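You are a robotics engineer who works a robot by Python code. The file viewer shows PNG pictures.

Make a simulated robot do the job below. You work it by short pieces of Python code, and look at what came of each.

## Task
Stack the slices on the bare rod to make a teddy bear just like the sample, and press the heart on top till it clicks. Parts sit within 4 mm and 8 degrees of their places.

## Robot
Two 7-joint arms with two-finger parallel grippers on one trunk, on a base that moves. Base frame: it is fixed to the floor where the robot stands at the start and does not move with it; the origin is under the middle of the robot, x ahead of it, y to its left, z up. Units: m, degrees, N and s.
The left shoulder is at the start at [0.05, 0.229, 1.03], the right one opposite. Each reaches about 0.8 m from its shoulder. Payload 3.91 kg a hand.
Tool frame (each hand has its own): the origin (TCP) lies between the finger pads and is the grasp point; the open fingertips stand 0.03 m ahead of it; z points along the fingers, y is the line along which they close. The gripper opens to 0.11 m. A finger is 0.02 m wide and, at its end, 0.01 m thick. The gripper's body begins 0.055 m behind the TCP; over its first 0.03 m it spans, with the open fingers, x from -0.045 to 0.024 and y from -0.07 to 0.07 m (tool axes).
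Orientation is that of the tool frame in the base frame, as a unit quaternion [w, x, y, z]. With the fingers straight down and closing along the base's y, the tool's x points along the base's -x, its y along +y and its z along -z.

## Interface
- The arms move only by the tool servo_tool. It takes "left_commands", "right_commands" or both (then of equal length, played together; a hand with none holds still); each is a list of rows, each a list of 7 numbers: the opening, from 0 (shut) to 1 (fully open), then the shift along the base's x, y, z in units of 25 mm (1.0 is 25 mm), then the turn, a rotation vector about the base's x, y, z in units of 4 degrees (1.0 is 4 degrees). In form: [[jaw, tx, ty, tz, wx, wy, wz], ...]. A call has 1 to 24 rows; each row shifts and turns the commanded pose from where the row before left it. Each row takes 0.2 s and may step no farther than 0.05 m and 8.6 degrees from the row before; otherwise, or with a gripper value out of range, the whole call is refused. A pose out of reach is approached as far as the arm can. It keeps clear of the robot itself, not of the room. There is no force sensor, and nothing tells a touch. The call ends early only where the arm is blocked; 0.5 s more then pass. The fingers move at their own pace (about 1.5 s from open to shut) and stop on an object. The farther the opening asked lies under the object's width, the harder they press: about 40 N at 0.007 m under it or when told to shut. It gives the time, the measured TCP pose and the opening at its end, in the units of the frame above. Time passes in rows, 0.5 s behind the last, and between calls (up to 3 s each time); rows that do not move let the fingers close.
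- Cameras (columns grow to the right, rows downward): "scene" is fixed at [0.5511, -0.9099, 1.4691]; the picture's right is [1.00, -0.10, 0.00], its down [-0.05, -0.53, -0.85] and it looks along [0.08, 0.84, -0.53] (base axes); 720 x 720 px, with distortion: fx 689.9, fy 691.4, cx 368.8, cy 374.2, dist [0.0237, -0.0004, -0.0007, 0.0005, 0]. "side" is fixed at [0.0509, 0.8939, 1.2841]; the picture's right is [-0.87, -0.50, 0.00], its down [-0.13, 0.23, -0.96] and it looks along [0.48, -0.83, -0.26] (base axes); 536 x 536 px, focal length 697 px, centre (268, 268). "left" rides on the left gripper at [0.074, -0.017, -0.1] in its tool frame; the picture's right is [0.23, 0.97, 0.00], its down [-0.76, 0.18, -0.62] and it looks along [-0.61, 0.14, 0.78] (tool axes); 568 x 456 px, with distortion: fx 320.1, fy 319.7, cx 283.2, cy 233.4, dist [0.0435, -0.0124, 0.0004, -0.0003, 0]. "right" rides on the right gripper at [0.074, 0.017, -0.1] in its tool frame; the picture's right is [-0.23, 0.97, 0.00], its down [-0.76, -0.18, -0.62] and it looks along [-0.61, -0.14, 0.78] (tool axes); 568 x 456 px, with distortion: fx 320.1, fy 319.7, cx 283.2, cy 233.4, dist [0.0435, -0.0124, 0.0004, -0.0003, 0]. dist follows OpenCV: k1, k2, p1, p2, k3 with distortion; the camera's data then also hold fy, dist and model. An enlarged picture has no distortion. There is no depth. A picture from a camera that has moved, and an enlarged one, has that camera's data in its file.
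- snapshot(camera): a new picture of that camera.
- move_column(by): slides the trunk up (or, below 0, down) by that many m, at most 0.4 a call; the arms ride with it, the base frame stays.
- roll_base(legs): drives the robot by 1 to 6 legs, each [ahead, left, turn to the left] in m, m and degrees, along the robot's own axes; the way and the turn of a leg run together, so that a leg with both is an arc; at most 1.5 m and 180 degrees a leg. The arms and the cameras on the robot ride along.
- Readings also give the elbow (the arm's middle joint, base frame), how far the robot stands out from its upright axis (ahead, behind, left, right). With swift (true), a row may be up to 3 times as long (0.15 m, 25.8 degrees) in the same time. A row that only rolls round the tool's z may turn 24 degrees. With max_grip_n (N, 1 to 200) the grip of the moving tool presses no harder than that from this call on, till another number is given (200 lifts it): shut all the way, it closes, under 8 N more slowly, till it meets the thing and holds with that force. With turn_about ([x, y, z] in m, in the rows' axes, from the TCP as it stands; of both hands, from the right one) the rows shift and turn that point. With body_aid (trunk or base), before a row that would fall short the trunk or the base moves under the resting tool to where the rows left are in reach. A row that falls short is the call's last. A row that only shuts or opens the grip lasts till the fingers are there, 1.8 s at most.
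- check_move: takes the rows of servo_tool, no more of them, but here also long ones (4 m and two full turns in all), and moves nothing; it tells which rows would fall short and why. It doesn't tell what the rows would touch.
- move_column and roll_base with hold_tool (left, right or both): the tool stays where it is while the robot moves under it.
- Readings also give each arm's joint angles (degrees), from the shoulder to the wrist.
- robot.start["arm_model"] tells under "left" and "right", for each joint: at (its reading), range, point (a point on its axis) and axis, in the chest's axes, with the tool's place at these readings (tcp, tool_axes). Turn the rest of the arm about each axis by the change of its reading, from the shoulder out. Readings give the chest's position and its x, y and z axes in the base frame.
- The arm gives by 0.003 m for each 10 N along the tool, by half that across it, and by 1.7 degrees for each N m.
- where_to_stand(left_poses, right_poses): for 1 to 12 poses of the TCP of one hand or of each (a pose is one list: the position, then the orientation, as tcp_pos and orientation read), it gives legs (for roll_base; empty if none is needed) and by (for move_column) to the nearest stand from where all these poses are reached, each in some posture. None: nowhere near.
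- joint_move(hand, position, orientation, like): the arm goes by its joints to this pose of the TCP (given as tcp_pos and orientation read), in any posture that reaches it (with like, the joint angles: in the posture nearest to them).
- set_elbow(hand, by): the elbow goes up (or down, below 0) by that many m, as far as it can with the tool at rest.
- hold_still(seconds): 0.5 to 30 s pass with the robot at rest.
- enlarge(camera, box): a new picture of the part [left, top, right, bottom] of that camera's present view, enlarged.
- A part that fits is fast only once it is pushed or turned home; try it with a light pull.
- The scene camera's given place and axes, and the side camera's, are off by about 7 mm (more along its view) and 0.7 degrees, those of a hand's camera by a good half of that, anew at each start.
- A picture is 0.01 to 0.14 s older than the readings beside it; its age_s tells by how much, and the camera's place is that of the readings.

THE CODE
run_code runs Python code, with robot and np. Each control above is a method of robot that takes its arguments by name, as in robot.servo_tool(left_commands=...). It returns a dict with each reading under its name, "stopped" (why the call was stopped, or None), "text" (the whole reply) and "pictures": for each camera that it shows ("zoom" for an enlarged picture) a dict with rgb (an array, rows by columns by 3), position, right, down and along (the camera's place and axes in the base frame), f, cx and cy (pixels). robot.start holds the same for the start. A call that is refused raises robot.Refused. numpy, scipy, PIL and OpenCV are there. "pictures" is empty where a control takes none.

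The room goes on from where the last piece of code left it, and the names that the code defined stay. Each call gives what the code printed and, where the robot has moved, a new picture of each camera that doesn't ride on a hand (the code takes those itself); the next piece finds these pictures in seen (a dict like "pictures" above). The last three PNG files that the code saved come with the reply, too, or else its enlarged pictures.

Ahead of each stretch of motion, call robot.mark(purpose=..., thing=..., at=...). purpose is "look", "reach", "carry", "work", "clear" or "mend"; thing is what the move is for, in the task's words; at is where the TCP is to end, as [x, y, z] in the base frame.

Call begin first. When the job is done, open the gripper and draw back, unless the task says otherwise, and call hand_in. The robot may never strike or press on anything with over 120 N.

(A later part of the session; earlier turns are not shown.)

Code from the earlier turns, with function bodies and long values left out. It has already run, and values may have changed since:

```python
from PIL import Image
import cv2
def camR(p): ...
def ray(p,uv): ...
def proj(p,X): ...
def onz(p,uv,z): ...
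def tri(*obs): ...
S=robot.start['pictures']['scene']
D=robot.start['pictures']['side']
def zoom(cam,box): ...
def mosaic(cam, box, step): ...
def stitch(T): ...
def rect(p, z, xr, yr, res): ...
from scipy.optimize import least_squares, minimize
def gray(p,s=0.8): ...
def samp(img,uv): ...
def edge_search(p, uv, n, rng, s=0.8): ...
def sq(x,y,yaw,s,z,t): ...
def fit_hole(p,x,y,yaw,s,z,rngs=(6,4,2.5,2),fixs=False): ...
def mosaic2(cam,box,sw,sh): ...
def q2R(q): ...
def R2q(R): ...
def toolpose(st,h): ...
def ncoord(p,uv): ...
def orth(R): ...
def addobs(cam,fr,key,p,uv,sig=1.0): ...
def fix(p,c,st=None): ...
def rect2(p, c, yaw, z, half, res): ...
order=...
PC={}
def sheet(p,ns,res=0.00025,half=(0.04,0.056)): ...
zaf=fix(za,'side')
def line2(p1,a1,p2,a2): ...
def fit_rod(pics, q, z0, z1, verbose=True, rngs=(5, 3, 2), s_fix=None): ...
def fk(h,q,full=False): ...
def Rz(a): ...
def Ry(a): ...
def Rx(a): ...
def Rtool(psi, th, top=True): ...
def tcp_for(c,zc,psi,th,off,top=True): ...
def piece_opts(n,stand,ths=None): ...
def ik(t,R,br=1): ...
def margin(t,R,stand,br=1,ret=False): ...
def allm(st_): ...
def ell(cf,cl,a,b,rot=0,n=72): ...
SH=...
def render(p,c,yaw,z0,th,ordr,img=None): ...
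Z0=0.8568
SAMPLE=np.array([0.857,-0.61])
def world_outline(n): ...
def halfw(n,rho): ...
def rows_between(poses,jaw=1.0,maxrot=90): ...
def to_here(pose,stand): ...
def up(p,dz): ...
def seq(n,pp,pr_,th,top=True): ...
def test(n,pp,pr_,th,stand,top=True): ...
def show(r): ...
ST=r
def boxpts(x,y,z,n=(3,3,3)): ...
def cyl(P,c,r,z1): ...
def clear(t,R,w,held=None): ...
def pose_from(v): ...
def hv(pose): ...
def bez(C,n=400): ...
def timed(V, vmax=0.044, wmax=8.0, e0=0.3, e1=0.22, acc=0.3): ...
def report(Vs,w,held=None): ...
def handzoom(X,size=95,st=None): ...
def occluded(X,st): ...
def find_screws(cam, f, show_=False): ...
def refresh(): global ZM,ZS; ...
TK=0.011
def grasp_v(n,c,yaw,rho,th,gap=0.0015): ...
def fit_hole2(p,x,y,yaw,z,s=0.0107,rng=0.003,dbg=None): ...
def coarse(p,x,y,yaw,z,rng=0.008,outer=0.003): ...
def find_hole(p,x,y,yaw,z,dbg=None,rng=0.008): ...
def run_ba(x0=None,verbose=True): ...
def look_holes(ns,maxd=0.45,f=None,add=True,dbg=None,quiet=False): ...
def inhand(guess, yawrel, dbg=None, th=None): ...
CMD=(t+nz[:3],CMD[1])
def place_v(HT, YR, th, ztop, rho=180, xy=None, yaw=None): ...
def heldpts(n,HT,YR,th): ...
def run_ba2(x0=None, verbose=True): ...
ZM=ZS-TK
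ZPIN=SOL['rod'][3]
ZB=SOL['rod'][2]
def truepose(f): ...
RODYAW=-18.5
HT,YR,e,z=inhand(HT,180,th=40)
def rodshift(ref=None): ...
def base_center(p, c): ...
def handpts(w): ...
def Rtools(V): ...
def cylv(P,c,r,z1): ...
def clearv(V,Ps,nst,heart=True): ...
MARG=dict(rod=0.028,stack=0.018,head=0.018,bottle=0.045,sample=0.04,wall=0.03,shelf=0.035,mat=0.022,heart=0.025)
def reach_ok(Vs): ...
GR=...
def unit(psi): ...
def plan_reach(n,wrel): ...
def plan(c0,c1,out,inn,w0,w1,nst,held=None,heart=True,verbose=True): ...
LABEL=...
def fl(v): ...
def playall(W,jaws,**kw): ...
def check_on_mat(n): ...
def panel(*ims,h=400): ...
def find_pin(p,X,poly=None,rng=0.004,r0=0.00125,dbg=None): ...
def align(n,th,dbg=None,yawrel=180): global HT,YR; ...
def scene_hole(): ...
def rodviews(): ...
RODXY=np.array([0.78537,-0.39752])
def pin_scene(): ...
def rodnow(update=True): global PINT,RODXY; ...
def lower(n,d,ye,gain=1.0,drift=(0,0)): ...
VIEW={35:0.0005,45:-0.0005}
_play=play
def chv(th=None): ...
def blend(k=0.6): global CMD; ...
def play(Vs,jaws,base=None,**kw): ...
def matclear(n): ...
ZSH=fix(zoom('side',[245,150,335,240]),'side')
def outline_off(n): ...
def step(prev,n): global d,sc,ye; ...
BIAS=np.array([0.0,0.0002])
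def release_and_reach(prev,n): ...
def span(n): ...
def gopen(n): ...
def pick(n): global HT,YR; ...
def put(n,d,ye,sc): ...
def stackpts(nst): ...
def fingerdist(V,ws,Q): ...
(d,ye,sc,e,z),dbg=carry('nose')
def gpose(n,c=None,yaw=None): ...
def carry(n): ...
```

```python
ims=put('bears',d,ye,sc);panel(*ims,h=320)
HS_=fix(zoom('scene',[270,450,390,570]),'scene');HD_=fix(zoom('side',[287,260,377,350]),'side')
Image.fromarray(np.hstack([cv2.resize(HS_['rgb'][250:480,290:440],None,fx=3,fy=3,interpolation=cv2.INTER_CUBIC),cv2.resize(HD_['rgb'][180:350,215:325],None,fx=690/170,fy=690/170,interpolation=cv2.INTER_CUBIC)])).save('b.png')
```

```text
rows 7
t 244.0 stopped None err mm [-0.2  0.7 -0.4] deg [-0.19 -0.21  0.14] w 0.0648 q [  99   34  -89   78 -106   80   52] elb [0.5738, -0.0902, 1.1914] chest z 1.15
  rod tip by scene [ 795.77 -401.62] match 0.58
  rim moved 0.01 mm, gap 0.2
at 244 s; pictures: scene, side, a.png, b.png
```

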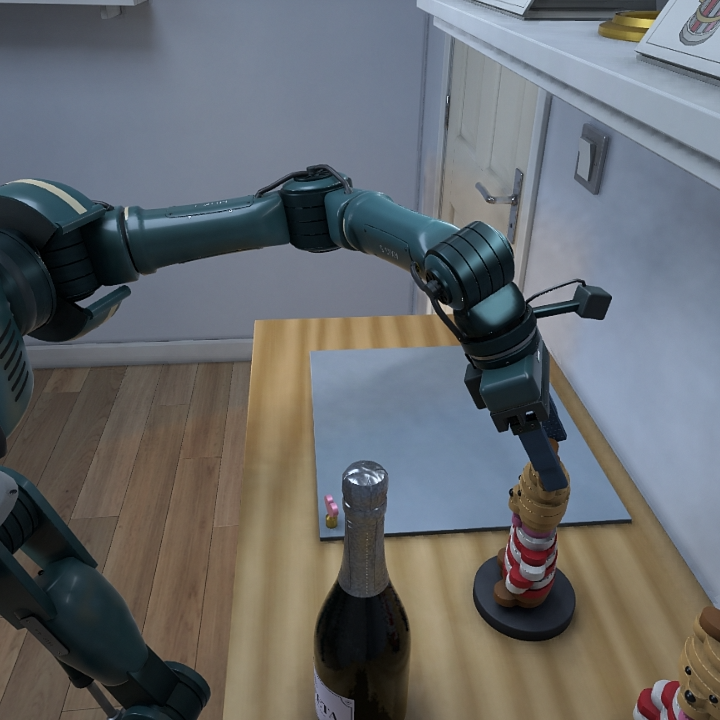

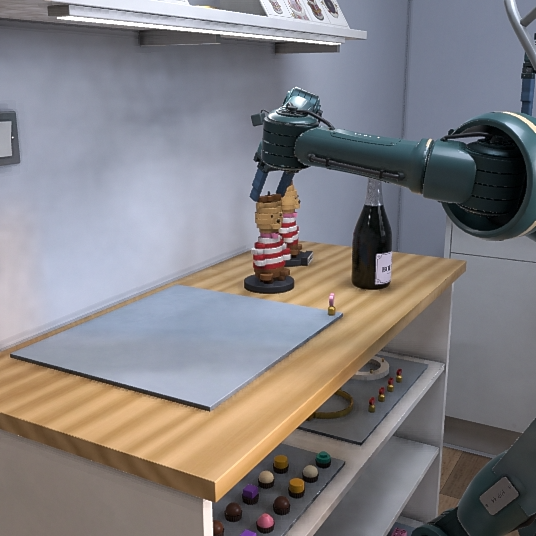

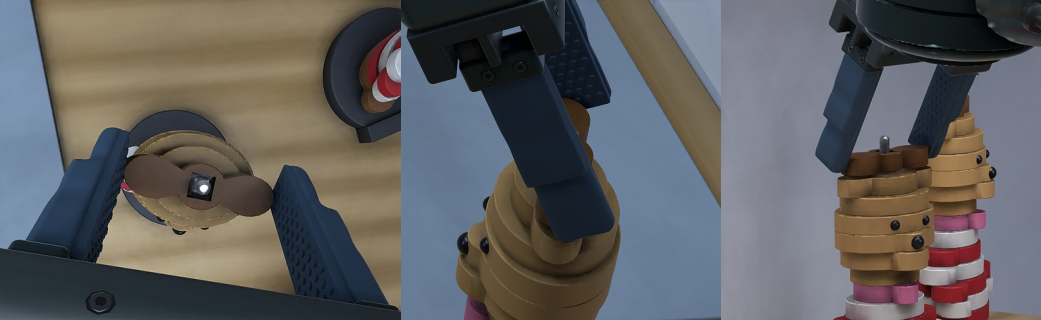

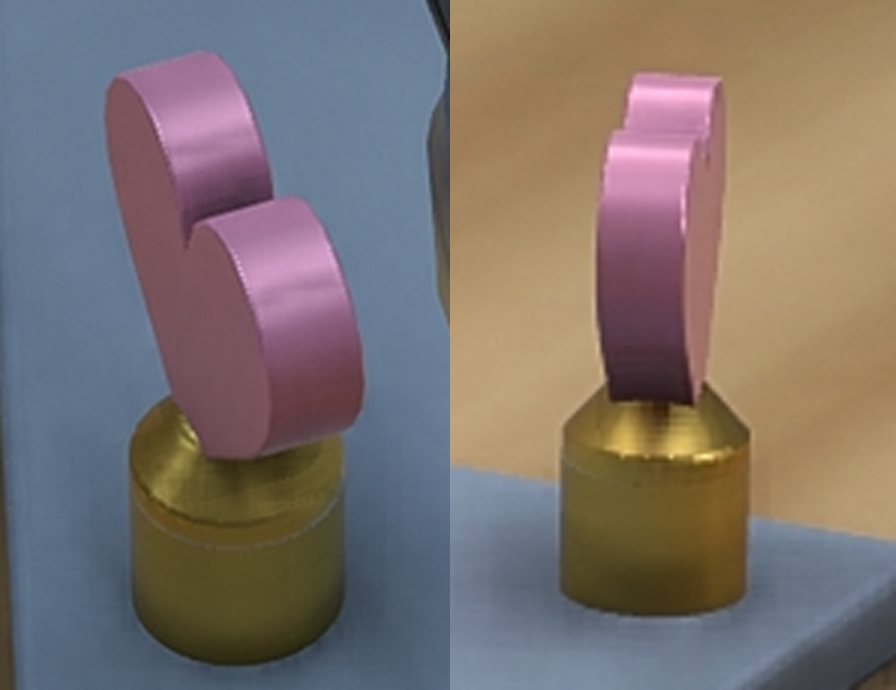

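```python
def heart2d(a,r,h,h0):
    t=np.linspace(0,2*np.pi,48,endpoint=False)
    return [np.vstack([np.c_[s*a+r*np.cos(t),h+r*np.sin(t)],[[0,h0]],[[0,h]]]) for s in(1,-1)]
def heart_parts(x,y,z0,yaw,G):
    a,r,h,h0,tk,rc,hc=G;n=np.array([np.cos(yaw),np.sin(yaw),0]);e=np.array([-n[1],n[0],0]);o=np.array([x,y,z0])
    H=[np.vstack([o+np.outer(P[:,0],e)+np.outer(P[:,1],[0,0,1.])+s*tk/2*n for s in(1,-1)]) for P in heart2d(a,r,h,h0)]
    t=np.linspace(0,2*np.pi,48,endpoint=False);c=np.c_[np.cos(t),np.sin(t),0*t]
    C=np.vstack([o+rc*c,o+rc*c+[0,0,hc],o+(rc-0.004)*c+[0,0,hc+0.004]])
    return H,C
def seg(p):
    h=cv2.cvtColor(cv2.GaussianBlur(p['rgb'],(0,0),0.6),cv2.COLOR_RGB2HSV).astype(int);g=p['rgb'].astype(int)
    pink=((h[...,0]>140)|(h[...,0]<5))&(g[...,0]-g[...,1]>12)
    gold=(h[...,0]>=17)&(h[...,0]<35)&(h[...,1]>140)
    return pink,gold
def raster(p,parts,box,ss=4):
    m=np.zeros(((box[3]-box[1])*ss,(box[2]-box[0])*ss),np.uint8)
    for P in parts:
        uv=(proj(p,P)-box[:2]+0.5)*ss-0.5;cv2.fillConvexPoly(m,(cv2.convexHull(uv.astype(np.float32))*16).astype(np.int32),255,cv2.LINE_AA,4)
    return cv2.resize(m,None,fx=1/ss,fy=1/ss,interpolation=cv2.INTER_AREA)/255.
def boxfor(p,X,m=0.034):
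    u=proj(p,X);s=p['f']/np.linalg.norm(X-p['position'])*m;return np.array([max(0,u[0]-s*.7),max(0,u[1]-s),min(p['rgb'].shape[1],u[0]+s*.7),min(p['rgb'].shape[0],u[1]+s)]).astype(int)
def fit_heart(pics,pose,G,free,usegold=True):
    v0=np.r_[pose,G];sc=np.array([1e-3,1e-3,1e-3,.05]+[1e-3]*7);free=np.array(free)
    data=[]
    for p in pics:
        b=boxfor(p,np.r_[pose[:2],pose[2]+0.02]);pk,gd=seg(p);data.append((p,b,cv2.GaussianBlur(pk[b[1]:b[3],b[0]:b[2]].astype(float),(0,0),1),cv2.GaussianBlur(gd[b[1]:b[3],b[0]:b[2]].astype(float),(0,0),1)))
    def res(x):
        v=v0.copy();v[free]+=(x-10)*sc[free];H,C=heart_parts(*v[:4],v[4:]);out=[]
        for p,b,pk,gd in data:
            mh=raster(p,H,b);out.append((cv2.GaussianBlur(mh,(0,0),1)-pk).ravel())
            if usegold: out.append(0.6*(cv2.GaussianBlur(np.clip(raster(p,[C],b)-mh,0,1),(0,0),1)-gd).ravel())
        return np.concatenate(out)
    r=least_squares(res,np.full(len(free),10.),diff_step=0.012,max_nfev=40);v=v0.copy();v[free]+=(r.x-10)*sc[free]
    ims=[]
    for p,b,pk,gd in data:
        im=cv2.resize(p['rgb'][b[1]:b[3],b[0]:b[2]],None,fx=3,fy=3,interpolation=cv2.INTER_CUBIC);H,C=heart_parts(*v[:4],v[4:])
        for P in H+[C]: cv2.polylines(im,[cv2.convexHull(((proj(p,P)-b[:2]+.5)*3-.5).astype(np.float32)).astype(np.int32)],True,(0,255,0),1)
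        ims.append(im)
    return v,r.cost,ims
X,_=tri((HS_,(290+238.5/3,250+590/3)),(HD_,(215+205/4.059,180+592/4.059)));print(X)
G0=np.array([.0062,.0068,.032,.016,.007,.0075,.013])
v,c,ims=fit_heart([HS_,HD_],[X[0],X[1],ZM,np.radians(18)],G0,[0,1,3,4,5,6,7,8,9,10]);print(v[:3],np.degrees(v[3]),v[4:]*1e3,c)
HP=v[:4].copy();HG=v[4:].copy();HEART=HP[:2].copy()
Xs=onz(ZSH,(190+187/3,50+409/3),Z0+17*TK);dd=ray(ZSH,(190+187/3,50+409/3));Xs=ZSH['position']+dd*(SAMPLE[1]-ZSH['position'][1])/dd[1];print(Xs)
v2,c2,ims2=fit_heart([ZSH],[Xs[0],Xs[1],Xs[2],np.radians(15)],HG,[0,2,3],usegold=False);print('sample heart',v2[:3],np.degrees(v2[3]))
panel(*ims,*ims2,h=450)
for uv in((188,58),(368,70)):
    dd=ray(zaf,uv);print('bracket',zaf['position']+dd*(0.998-zaf['position'][0])/dd[0])
```

```text
[ 0.5757 -0.2703  0.8476]
[ 0.5759 -0.2706  0.8479] 19.0432210185039 [ 7.8067  8.1602 31.7932 15.4303  6.53    5.9876 13.9689] 247.19685137803407
[ 0.8572 -0.61    1.0428]
sample heart [ 0.8576 -0.61    1.0437] 14.698373288898308
bracket [ 0.998  -0.2477  1.3545]
bracket [ 0.998  -0.7925  1.3529]
at 244 s; pictures: a.png
```

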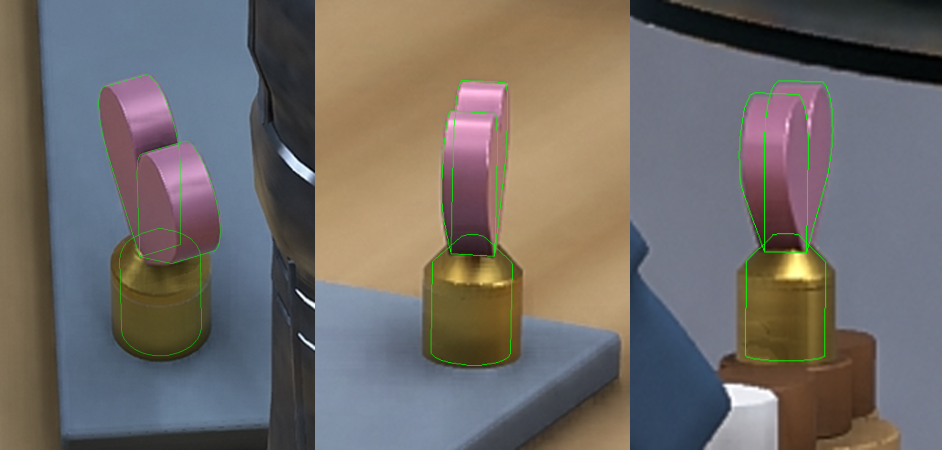

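```python
HG[5]=0.0075;HG[6]=0.0132;THH=24
def heart_grasp(xy,yaw,z0=None):
    psi=np.degrees(yaw)-90;R=Rtool(psi,THH)
    return np.r_[np.r_[xy,(ZM if z0 is None else z0)+0.0302]-R@[0,0,0.0225],psi,THH]
gv=heart_grasp(HP[:2],HP[3]);hov=gv+[0,0,0.036,0,0];c0=hv(CMD);wrel=0.082
V,bad=plan(c0,hov,-0.03*unit(c0[3])+[0,0,0.04],[0,0,0.03],wrel,0.028,17);W=timed(V,e0=.3,e1=.15,acc=.27);print(bad,len(W))
assert bad<0.006 and reach_ok(list(W)+[gv])
robot.mark(purpose='clear',thing=LABEL['bears'],at=fl(c0));play([c0],wrel,base=CMD)
robot.mark(purpose='reach',thing='heart',at=fl(gv))
playall(W,np.where(np.linalg.norm(W[:,:3]-c0[:3],axis=1)<0.09,wrel,0.028))
zp=rodnow()
zh=handzoom(np.r_[HP[:2],ZM+0.02],size=150)
v,c,ims=fit_heart([zh],HP,HG,[0,1,3],usegold=False);print((v[:2]-HP[:2])*1e3,np.degrees(v[3]))
u=proj(fix(D,'side'),np.r_[RODXY,0.955]);zd=fix(zoom('side',[u[0]-60,u[1]-70,u[0]+70,u[1]+60]),'side')
panel(zh,ims[0],zp,zd,h=430)
```

```text
clearance (min, shortfall): {'rod': (0.031, 0.0), 'shelf': (0.055, 0.0), 'mat': (0.044, 0.0), 'stack': (0.006, 0.0), 'heart': (0.011, 0.0)}
0.0 11
t 244.6 stopped None err mm [-1.2  0.2 -0.4] deg [-0.19 -0.21  0.14] w 0.0818 q [  99   34  -89   78 -106   80   53] elb [0.575, -0.0908, 1.1922] chest z 1.1501
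t 247.3 stopped None err mm [ 0.2 -0.4  1.3] deg [-0.42 -0.   -0.32] w 0.0324 q [  83   75  -92  130 -102   61   12] elb [0.4852, 0.1054, 1.1387] chest z 1.1528
  rod tip by scene [ 786.42 -396.17] match 0.99
[-0.3905  0.677 ] 18.996437328165705
at 247 s; pictures: scene, side, a.png
```

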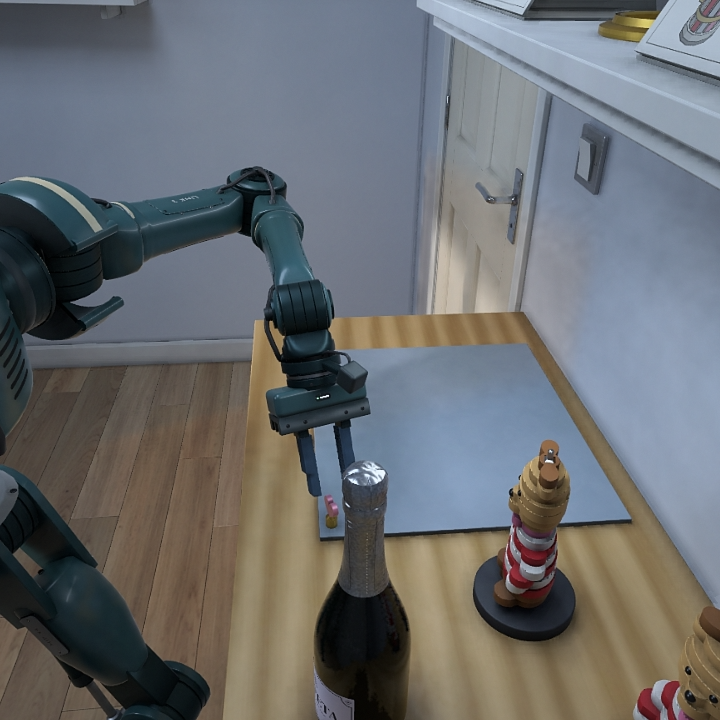

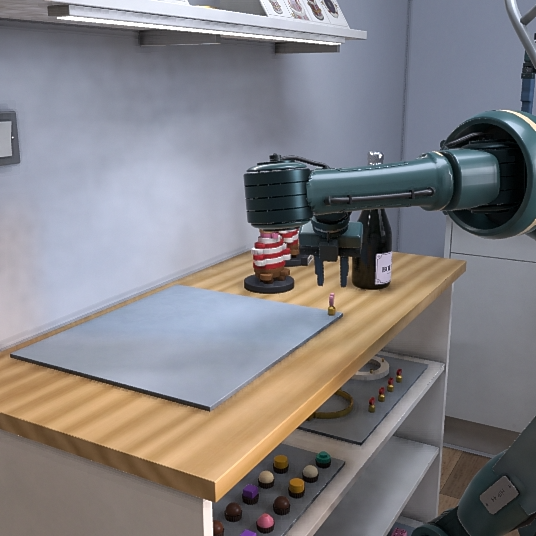

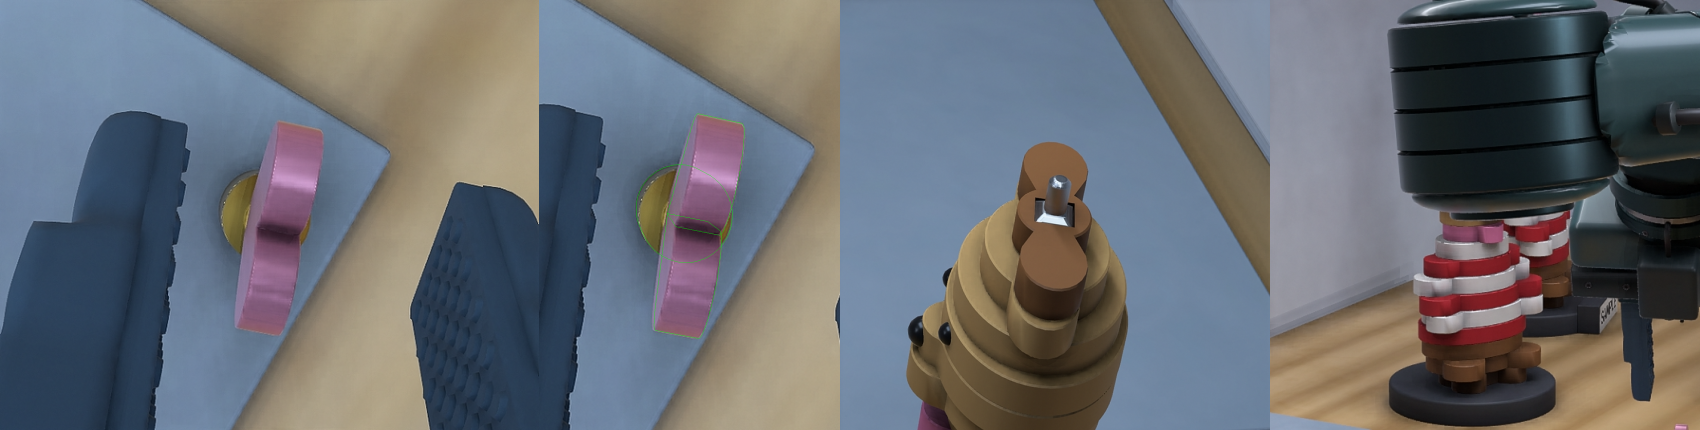

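```python
t,R=toolpose(ST,'left');c0=hv(CMD);gv=heart_grasp(v[:2],v[3]);gv[:2]+=(CMD[0]-t)[:2];gv[2]+=0.4*(CMD[0]-t)[2];gv[3]+=c0[3]-hv((t,R))[3]
W=[c0+(gv-c0)*np.array([a,a,b,a,a]) for a,b in((.5,.18),(.9,.45),(1,.72),(1,.9),(1,.98),(1,1))]
r=play(W+[gv],[0.028,0.028,0.024,0.02,0.016,0.016,0],base=CMD,max_grip_n=36)
t,R=toolpose(ST,'left')
zh=handzoom(np.r_[HP[:2],ZM+0.02],size=150)
v,c,ims=fit_heart([zh],HP,HG,[0,1,3],usegold=False);print((v[:2]-HP[:2])*1e3,np.degrees(v[3]))
HS1=fix(zoom('scene',[270,450,390,570]),'scene');HD1=fix(zoom('side',[287,260,377,350]),'side')
panel(ims[0],HS1['rgb'][200:520,220:500],HD1['rgb'][130:380,160:380],h=430)
```

```text
t 249.5 stopped None err mm [ 1.  -0.7 -0.5] deg [-0.58 -0.11 -0.17] w 0.0061 q [  78   74  -94  129 -108   56   13] elb [0.4863, 0.1002, 1.1272] chest z 1.1528
[0.2799 0.1416] 20.494593014977387
at 250 s; pictures: scene, side, a.png
```

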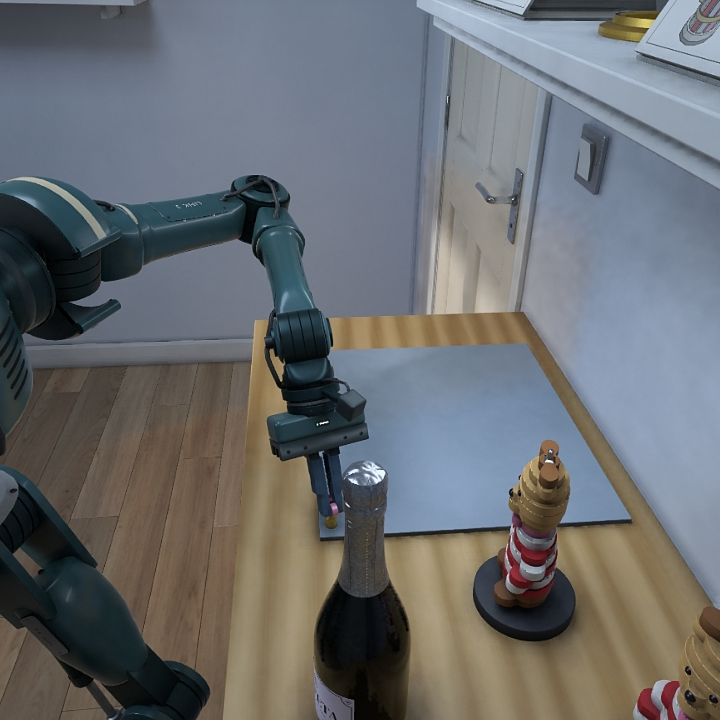

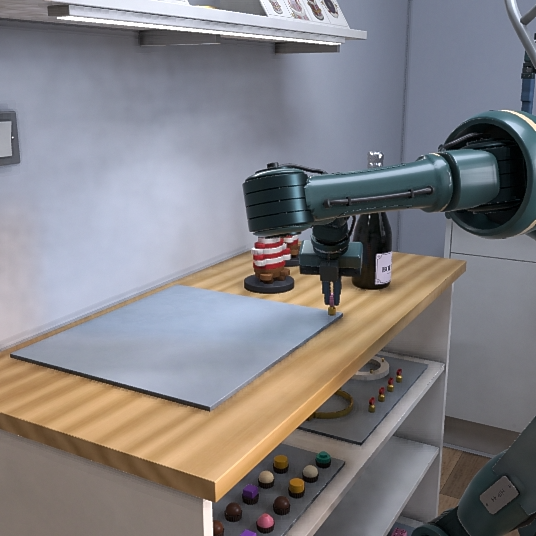

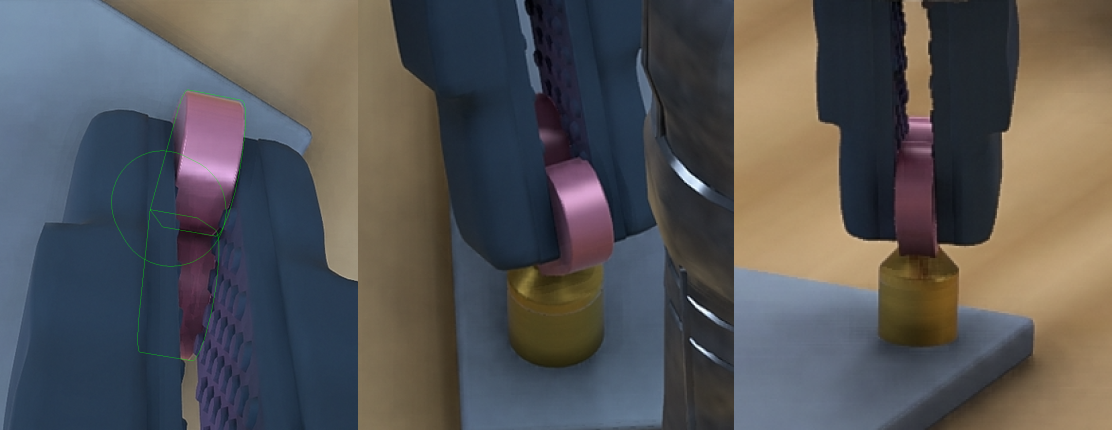

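```python
t,R=toolpose(ST,'left');t=0.5*(t+CMD[0]);CT=R.T@(np.r_[HP[:2],ZM]-t);print('cap bottom in tool',CT*1e3);CT[1]=0
psi=RODYAW-0.7-90;Rp=Rtool(psi,THH);pv=np.r_[np.r_[RODXY,ZPIN+0.005]-Rp@CT,psi,THH];c0=hv(CMD)
a=np.linspace(0,2*np.pi,10,endpoint=False);Rn=Rtool(0,THH)
held=(np.vstack([np.c_[.0075*np.cos(a),.0075*np.sin(a),np.full(10,z)] for z in(0,.013)]+[[[.016,0,.03],[-.016,0,.03]]])+Rn@CT)@Rn
MARG.update(shelf=0.02,rod=0.02,stack=0.022)
V,bad=plan(c0,pv,[0,0,0.06],[0,0,0.028],0.006,0.006,17,held=held,heart=False);W=timed(V,e0=.3,e1=.08,acc=.2);print(bad,len(W));print(W[-6:])
end=pv-[0,0,0.02,0,0]
assert bad<0.006 and reach_ok(list(W)+[end])
robot.mark(purpose='carry',thing='heart onto the pin',at=fl(pv))
playall(W,0)
def topviews():
    u=proj(fix(S,'scene'),np.r_[RODXY,ZPIN+0.005]);a=fix(zoom('scene',[u[0]-60,u[1]-60,u[0]+60,u[1]+60]),'scene')
    u=proj(fix(D,'side'),np.r_[RODXY,ZPIN+0.005]);b=fix(zoom('side',[u[0]-45,u[1]-45,u[0]+45,u[1]+45]),'side')
    return a,b
A_,B_=topviews();panel(A_['rgb'][180:520,220:500],B_['rgb'][160:370,180:360],h=600)
```

```text
cap bottom in tool [-12.1719   0.1995  49.5346]
  clearance (min, shortfall): {'rod': (0.005, 0.0), 'shelf': (0.016, 0.004), 'mat': (-0.011, 0.0), 'stack': (0.014, 0.004)}
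0.004 13
[[   0.7093   -0.3409    1.0953  -99.4847   24.    ]
 [   0.7387   -0.358     1.1081 -103.4312   24.    ]
 [   0.7623   -0.3718    1.1142 -106.2759   24.    ]
 [   0.7794   -0.3818    1.1149 -108.1632   24.    ]
 [   0.7885   -0.3871    1.1109 -109.1076   24.    ]
 [   0.7894   -0.3876    1.1078 -109.2      24.    ]]
t 252.6 stopped None err mm [-1.2 -1.2 -0.7] deg [ 0.13  0.31 -0.01] w 0.006 q [100  22 -81  33 -73  97 -68] elb [0.5707, -0.1529, 1.2052] chest z 1.1529
at 253 s; pictures: scene, side, a.png
```

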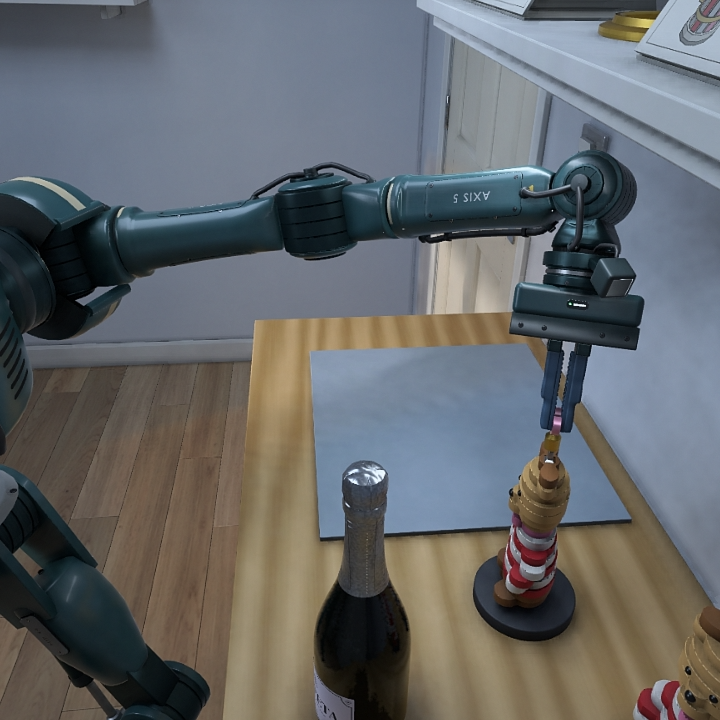

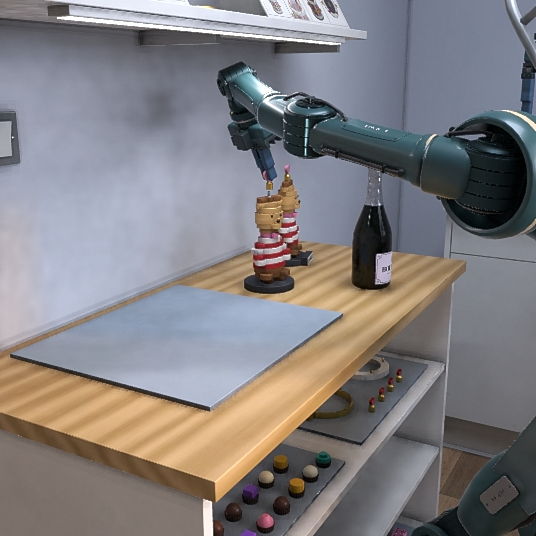

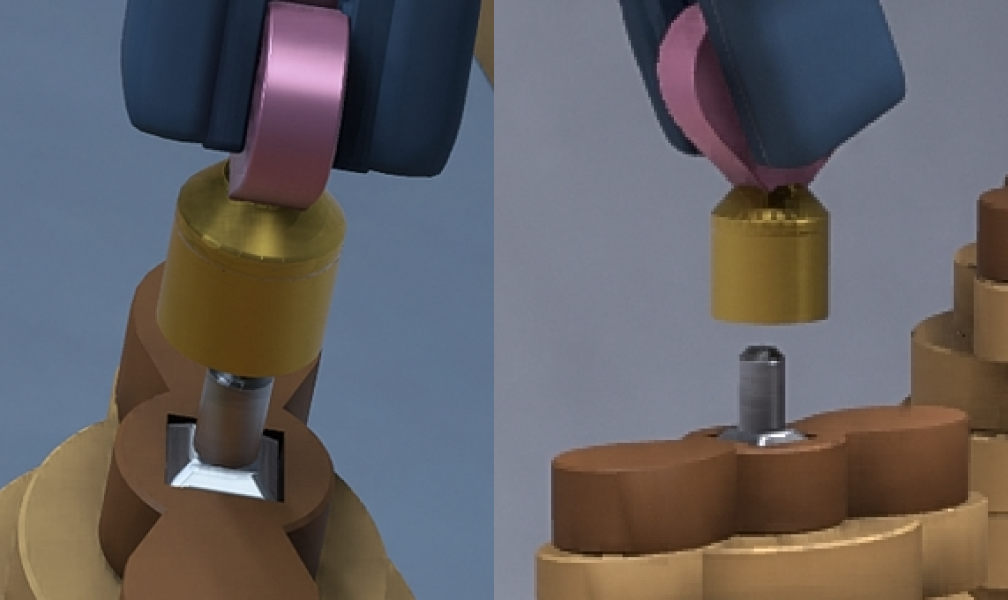

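```python
def fit_cyl(pics,xy,r,z0,z1,rngs=(7,4,2.5)):
    q=np.r_[xy,r];zs=np.linspace(z0,z1,14)
    for rng in rngs:
        E=[]
        for p in pics:
            a=q[:2]-p['position'][:2];a/=np.linalg.norm(a);nn=np.array([-a[1],a[0]])
            for s in(1,-1):
                uv=proj(p,np.c_[np.tile(q[:2]+s*q[2]*nn,(len(zs),1)),zs]);dd=uv[-1]-uv[0];dd/=np.linalg.norm(dd)
                e,g=edge_search(p,uv,np.tile([-dd[1],dd[0]],(len(zs),1)),rng*p['f']/np.linalg.norm(np.r_[q[:2],z0]-p['position'])/4000);rr=ray(p,e)[:,:2];rr/=np.linalg.norm(rr,axis=1)[:,None];E.append((p,s,rr))
        f=lambda v: np.concatenate([(rr[:,0]*(v[1]-p['position'][1])-rr[:,1]*(v[0]-p['position'][0])+s*v[2])*1e3 for p,s,rr in E])
        r_=least_squares(f,q,loss='soft_l1',f_scale=0.08,x_scale=1e-3);q=r_.x
    return q,np.percentile(abs(r_.fun),75)
def cap_z(p,q,z):
    a=q[:2]-p['position'][:2];a/=np.linalg.norm(a);an=np.arctan2(-a[1],-a[0])+np.radians(np.linspace(-55,55,15))
    P=np.c_[q[0]+q[2]*np.cos(an),q[1]+q[2]*np.sin(an),np.full(15,z)];uv=proj(p,P);nn=proj(p,P+[0,0,.001])-uv;s=np.linalg.norm(nn,axis=1)
    e,g=edge_search(p,uv,nn/s[:,None],2.2*s.mean());return z+np.median(((e-uv)*nn).sum(1)/s**2)*1e-3
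def cap_now(A_,B_,guess=None):
    t,R=toolpose(ST,'left');g=t+R@CT if guess is None else guess
    q,e=fit_cyl([A_,B_],g[:2],0.0075,g[2]+0.0035,g[2]+0.010,rngs=(9,4,2.5));zs=[cap_z(p,q,g[2]) for p in(A_,B_)]
    print('  cap',(q*1e3).round(2),'e %.2f'%e,'bottom z',(np.array(zs)*1e3).round(2),'by reading',(g*1e3).round(1));return q,zs
qp,e=fit_cyl([A_,B_],RODXY,0.00285,1.0455,1.0495,rngs=(4,2.5,2));print('pin',qp*1e3,e,RODXY*1e3)
qc,zs=cap_now(A_,B_);print('pin-cap',(qp[:2]-qc[:2])*1e3)
t,R=toolpose(ST,'left');g=t+R@CT
for z0,z1 in((.001,.005),(.008,.012)): print(fit_cyl([A_,B_],qc[:2],qc[2],zs[1]+z0,zs[1]+z1,rngs=(3,2))[0]*1e3)
# the sample's cap, for the height when home
print('sample cap bottom',cap_z(ZSH,np.r_[v2[:2],0.0075],1.0437))
```

```text
pin [ 786.4553 -396.3772    2.9421] 0.08675922144600873 [ 786.42 -396.17]
  cap [ 785.41 -396.5     7.39] e 0.05 bottom z [1057.17 1057.24] by reading [ 785.  -397.2 1056.9]
pin-cap [1.0482 0.124 ]
[ 785.3909 -396.4531    7.3965]
[ 785.4004 -396.5229    7.3695]
sample cap bottom 1.0431798417354765
at 253 s; pictures: none, as the robot has not moved
```

```python
dd=qp[:2]-qc[:2];c0=hv(CMD);c1=c0+[dd[0],dd[1],0,0,0]
r=play([c1-[0,0,z_,0,0] for z_ in np.cumsum([1,2,2,2,1.5])*1e-3],0,base=CMD)
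A_,B_=topviews();qc,zs=cap_now(A_,B_,np.r_[qp[:2],1.0487]);print('pin-cap',(qp[:2]-qc[:2])*1e3)
ZH1=fix(zoom('left',[220,130,380,258]),'left',ST)
panel(A_['rgb'][180:520,220:500],B_['rgb'][160:370,180:360],ZH1,h=420)
```

```text
t 253.9 stopped None err mm [-0.7 -0.1  0. ] deg [0.13 0.34 0.14] w 0.006 q [ 99  22 -81  34 -73  96 -68] elb [0.5692, -0.1523, 1.2003] chest z 1.1529
  cap [ 786.51 -396.8     7.42] e 0.04 bottom z [1049.22 1049.22] by reading [ 786.5 -396.4 1048.7]
pin-cap [-0.0588  0.4209]
at 254 s; pictures: scene, side, a.png
```

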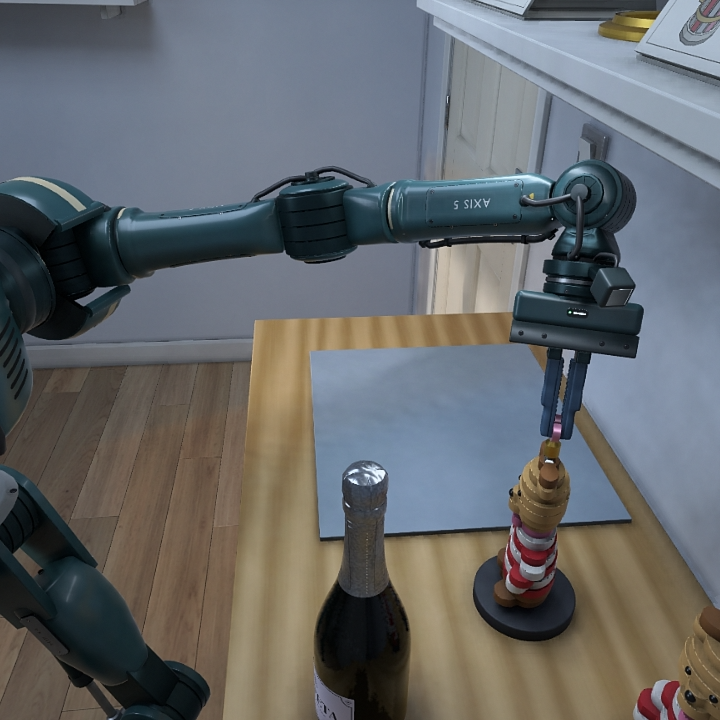

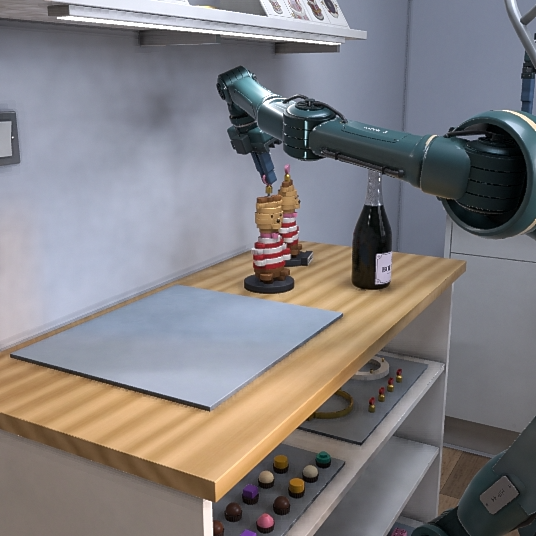

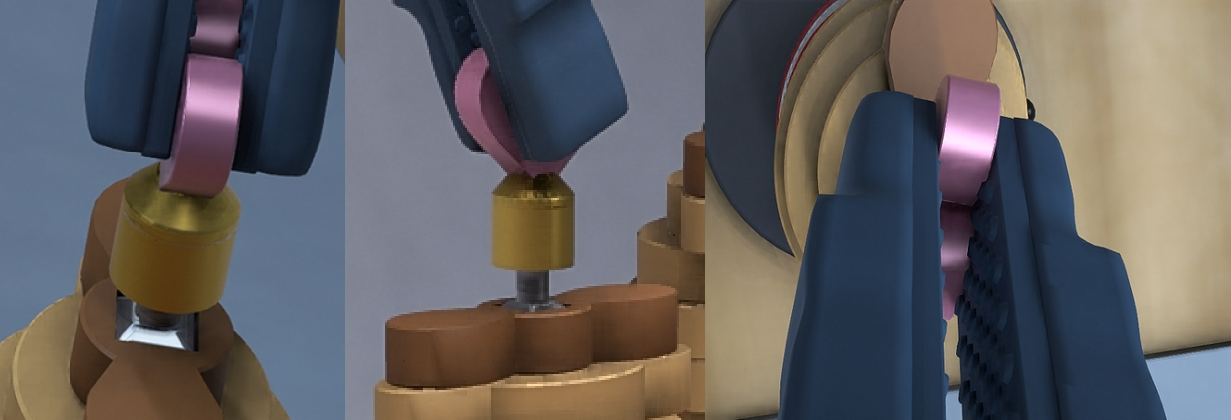

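```python
c0=hv(CMD);CP0=c0.copy();h=unit(c0[3])
dz=np.array([2,4,6,7.8,9.4,11,11])*1e-3
W=[c0+np.r_[np.array([0,0.0003,0])*min(1,z_/0.004)+h*0.18*max(0,z_-0.006)-[0,0,z_],0,0] for z_ in dz]
robot.mark(purpose='work',thing='press the heart till it clicks',at=fl(c0-[0,0,0.006,0,0]))
r=_play(W,0,base=CMD)
A_,B_=topviews();qc,zs=cap_now(A_,B_,np.r_[qp[:2],1.0445])
ZH2=fix(zoom('left',[220,130,380,258]),'left',ST)
panel(A_['rgb'][180:520,220:500],B_['rgb'][160:370,180:400],ZH2,h=480)
```

```text
t 255.5 stopped None err mm [-0.1  1.9  5.6] deg [-0.45  0.31 -0.07] w 0.006 q [ 98  23 -81  34 -72  95 -68] elb [0.5703, -0.1526, 1.1975] chest z 1.1529
  cap [ 786.37 -396.54    7.4 ] e 0.06 bottom z [1043.26 1043.1 ] by reading [ 786.5 -396.4 1044.5]
at 255 s; pictures: scene, side, a.png
```

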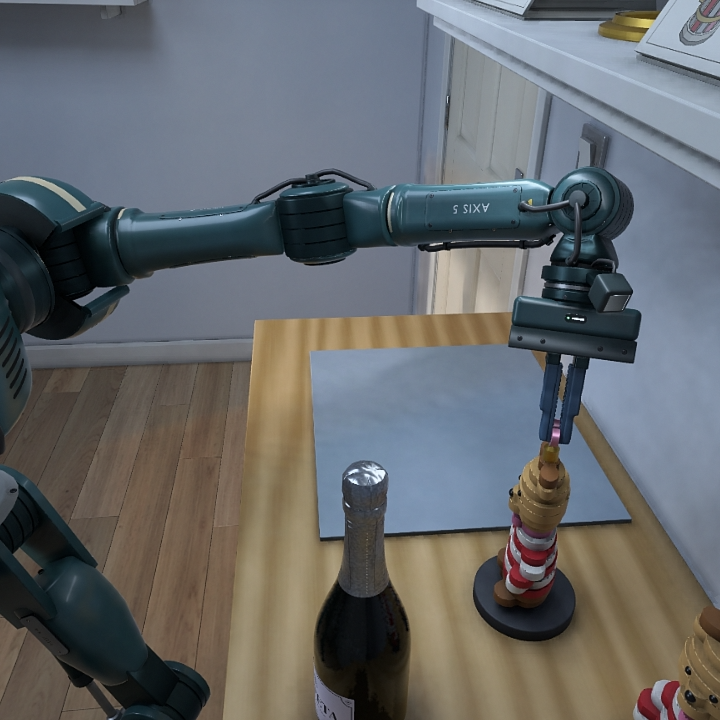

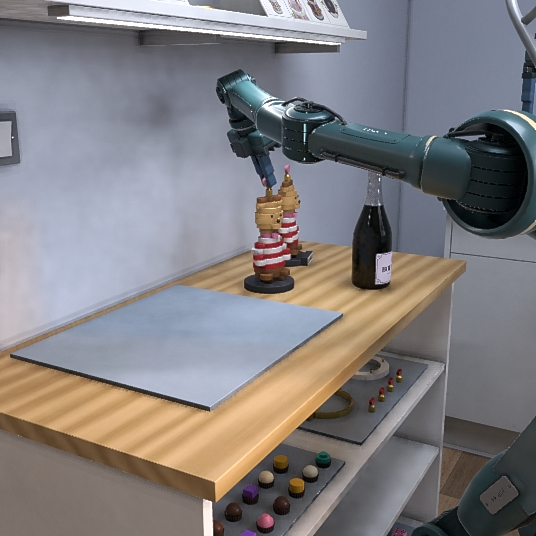

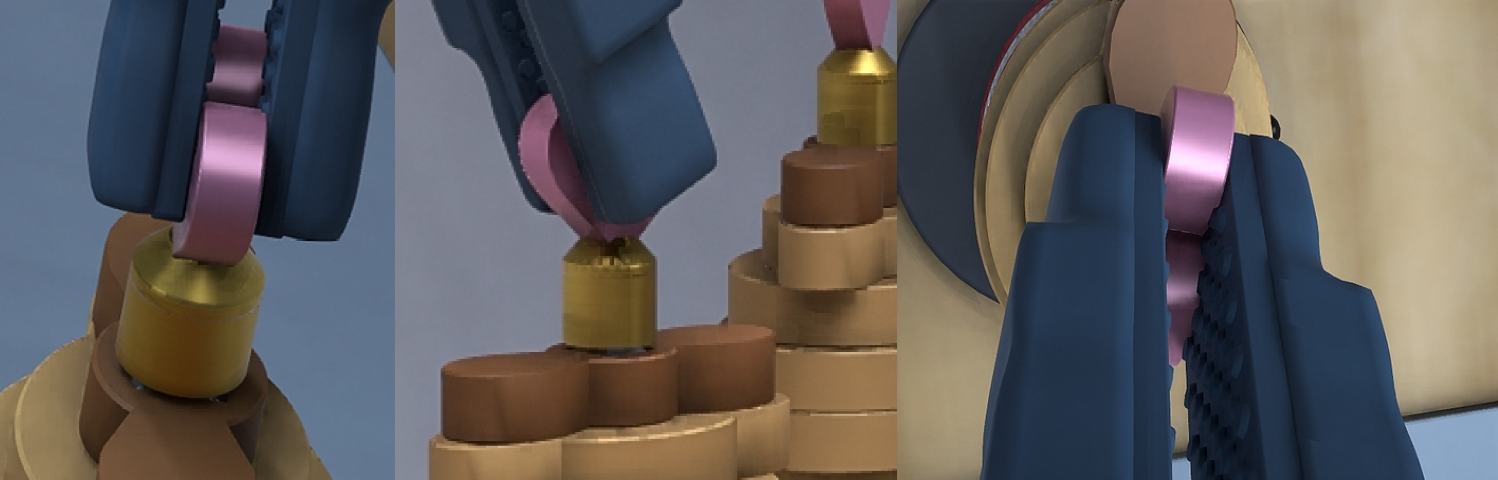

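```python
def rim_z(p,c,yaw,z,n='bears'):
    # height of the top slice: far rim of the near ear against what is behind, and its near top edge
    out=[]
    for E in SH[n][1:]:
        Q=E@Rz(yaw)[:2,:2].T+c;cc=Q.mean(0);a=cc-p['position'][:2];a/=np.linalg.norm(a);s=(Q-cc)@a
        for sel in(s<0.75*s.min(),):
            P=np.c_[Q[sel],np.full(sel.sum(),z)];uv=proj(p,P);nn=proj(p,P+[0,0,.001])-uv;k=np.linalg.norm(nn,axis=1)
            e,g=edge_search(p,uv,nn/k[:,None],2.2*k.mean());out.append(z+np.median(((e-uv)*nn).sum(1)/k**2)*1e-3)
    return np.array(out)*1e3
print('mine',rim_z(B_,qp[:2],np.radians(RODYAW+180),1.0425))
u=proj(fix(D,'side'),np.r_[SAMPLE,1.045]);BS=fix(zoom('side',[u[0]-50,u[1]-45,u[0]+40,u[1]+45]),'side')
print('sample',rim_z(BS,v2[:2],np.radians(197.6),1.0425),cap_z(BS,np.r_[v2[:2],0.0074],1.043))
def frontal(p,c,half=(0.03,0.035),res=0.0001):
    a=c-p['position'][:2];a/=np.linalg.norm(a);e=np.array([a[1],-a[0],0]);zs=np.arange(1.05+half[0],1.05-half[0],-res);xs=np.arange(-half[1],half[1],res)
    P=np.r_[c,0]+xs[None,:,None]*e+zs[:,None,None]*np.array([0,0,1.]);uv=proj(p,P.reshape(-1,3)).reshape(len(zs),len(xs),2).astype(np.float32)
    im=cv2.remap(p['rgb'],uv[...,0],uv[...,1],cv2.INTER_CUBIC)
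    for z in(1.04,1.045,1.05,1.055,1.06): i=int((1.05+half[0]-z)/res);im[i,::6]=(0,255,0)
    return im
Image.fromarray(np.hstack([frontal(B_,qp[:2]),frontal(BS,v2[:2])])).save('a.png')
```

```text
mine [1044.107  1044.3294]
sample [1040.9762 1042.6771] 1.043022160116457
at 255 s; pictures: a.png
```

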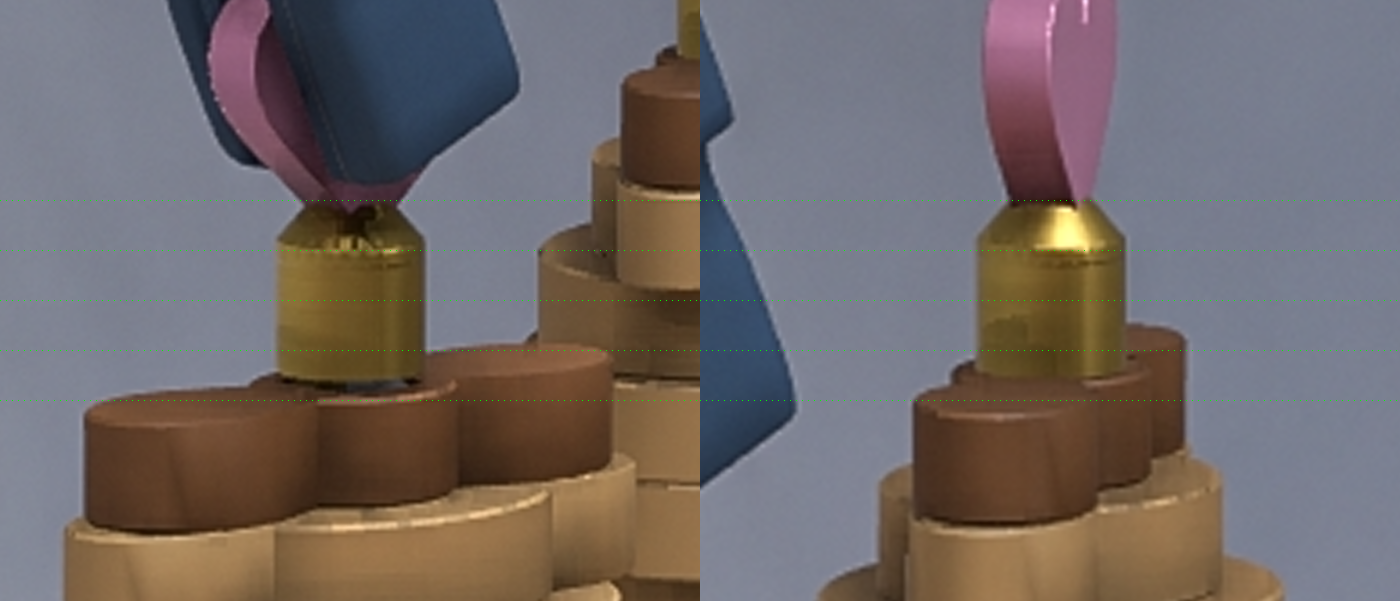

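```python
c0=hv(CMD)
W=[c0+np.r_[h*0.2*z_-[0,0,z_],0,0] for z_ in np.array([1.6,3.2,4.5,4.5])*1e-3]
Bprev=B_
r=_play(W,0,base=CMD)
A_,B_=topviews();qc,zs=cap_now(A_,B_,np.r_[qp[:2],1.043])
ZH3=fix(zoom('left',[220,130,380,258]),'left',ST)
panel(frontal(Bprev,qp[:2],half=(0.025,0.025)),frontal(B_,qp[:2],half=(0.025,0.025)),ZH3,h=480)
```

```text
t 256.3 stopped None err mm [ 0.1  2.8 10. ] deg [-0.65  0.2   0.04] w 0.006 q [ 98  23 -81  35 -73  95 -68] elb [0.573, -0.1502, 1.195] chest z 1.1529
  cap [ 786.32 -396.46    7.42] e 0.04 bottom z [1043.2  1041.75] by reading [ 786.5 -396.4 1043. ]
at 256 s; pictures: scene, side, a.png
```

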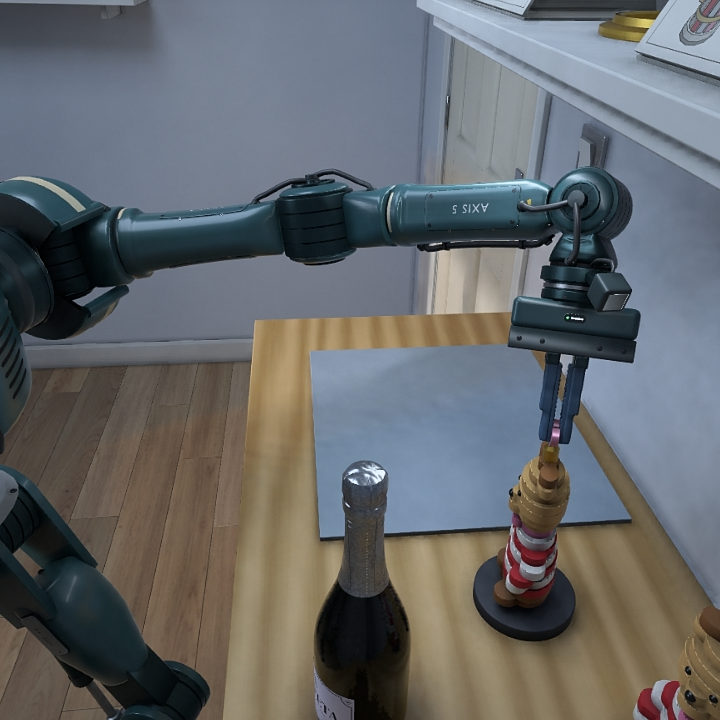

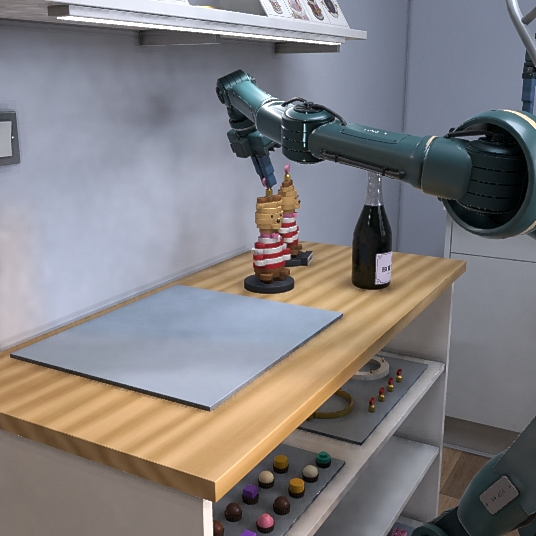

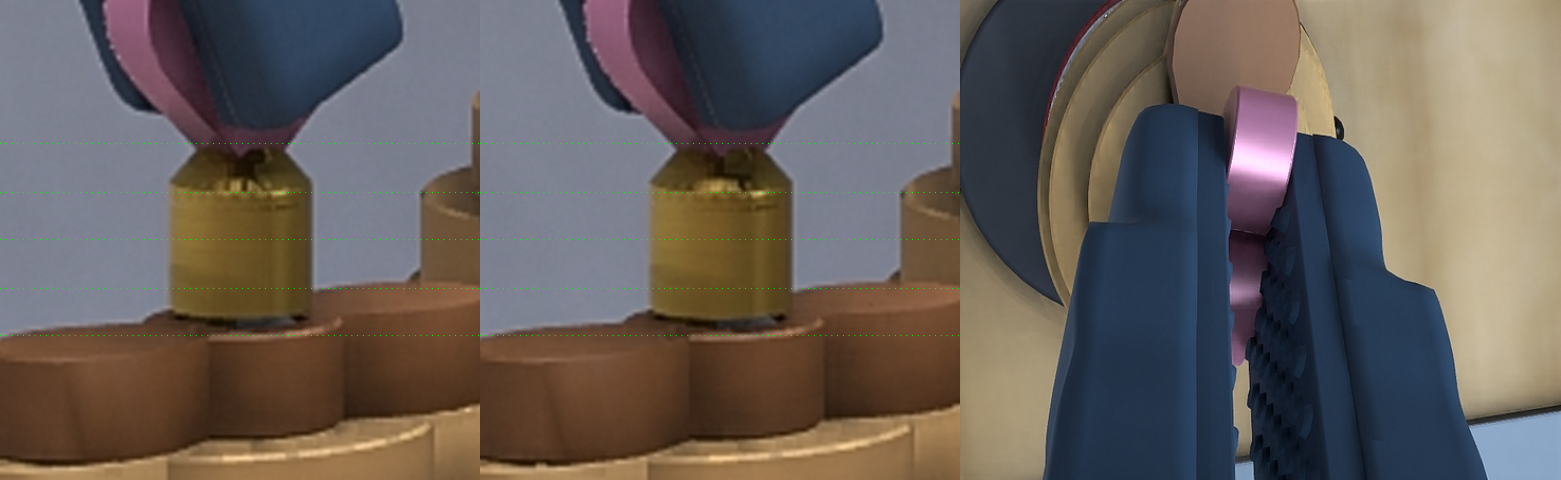

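```python
c0=hv(CMD);cn=CP0+[0,0.0003,-0.0062,0,0]
robot.mark(purpose='work',thing='light pull to check the heart',at=fl(cn+[0,0,0.005,0,0]))
r=_play([c0+(cn-c0)*a for a in(.4,.8,1)],0,base=CMD)
A0,B0=topviews()
r=_play([cn]+[cn+[0,0,z_,0,0] for z_ in(0.0005,0.002,0.0038,0.0055)],0,base=CMD,max_grip_n=2)
A_,B_=topviews();qc,zs=cap_now(A_,B_,np.r_[qp[:2],1.0435])
ZH4=fix(zoom('left',[220,130,380,258]),'left',ST)
panel(frontal(B0,qp[:2],half=(0.035,0.025)),frontal(B_,qp[:2],half=(0.035,0.025)),ZH4,h=480)
```

```text
t 257.3 stopped None err mm [-0.3  0.6  0.9] deg [-0.45  0.34  0.09] w 0.006 q [ 98  23 -81  35 -73  95 -68] elb [0.5746, -0.1503, 1.1977] chest z 1.1523
t 258.5 stopped None err mm [0.2 0.6 0.6] deg [-0.44 -0.06  0.17] w 0.0067 q [ 99  23 -81  35 -73  95 -68] elb [0.5713, -0.1513, 1.2018] chest z 1.1525
  cap [ 786.72 -396.57    7.37] e 0.10 bottom z [1043.28 1044.06] by reading [ 786.5 -396.4 1043.5]
at 259 s; pictures: scene, side, a.png
```

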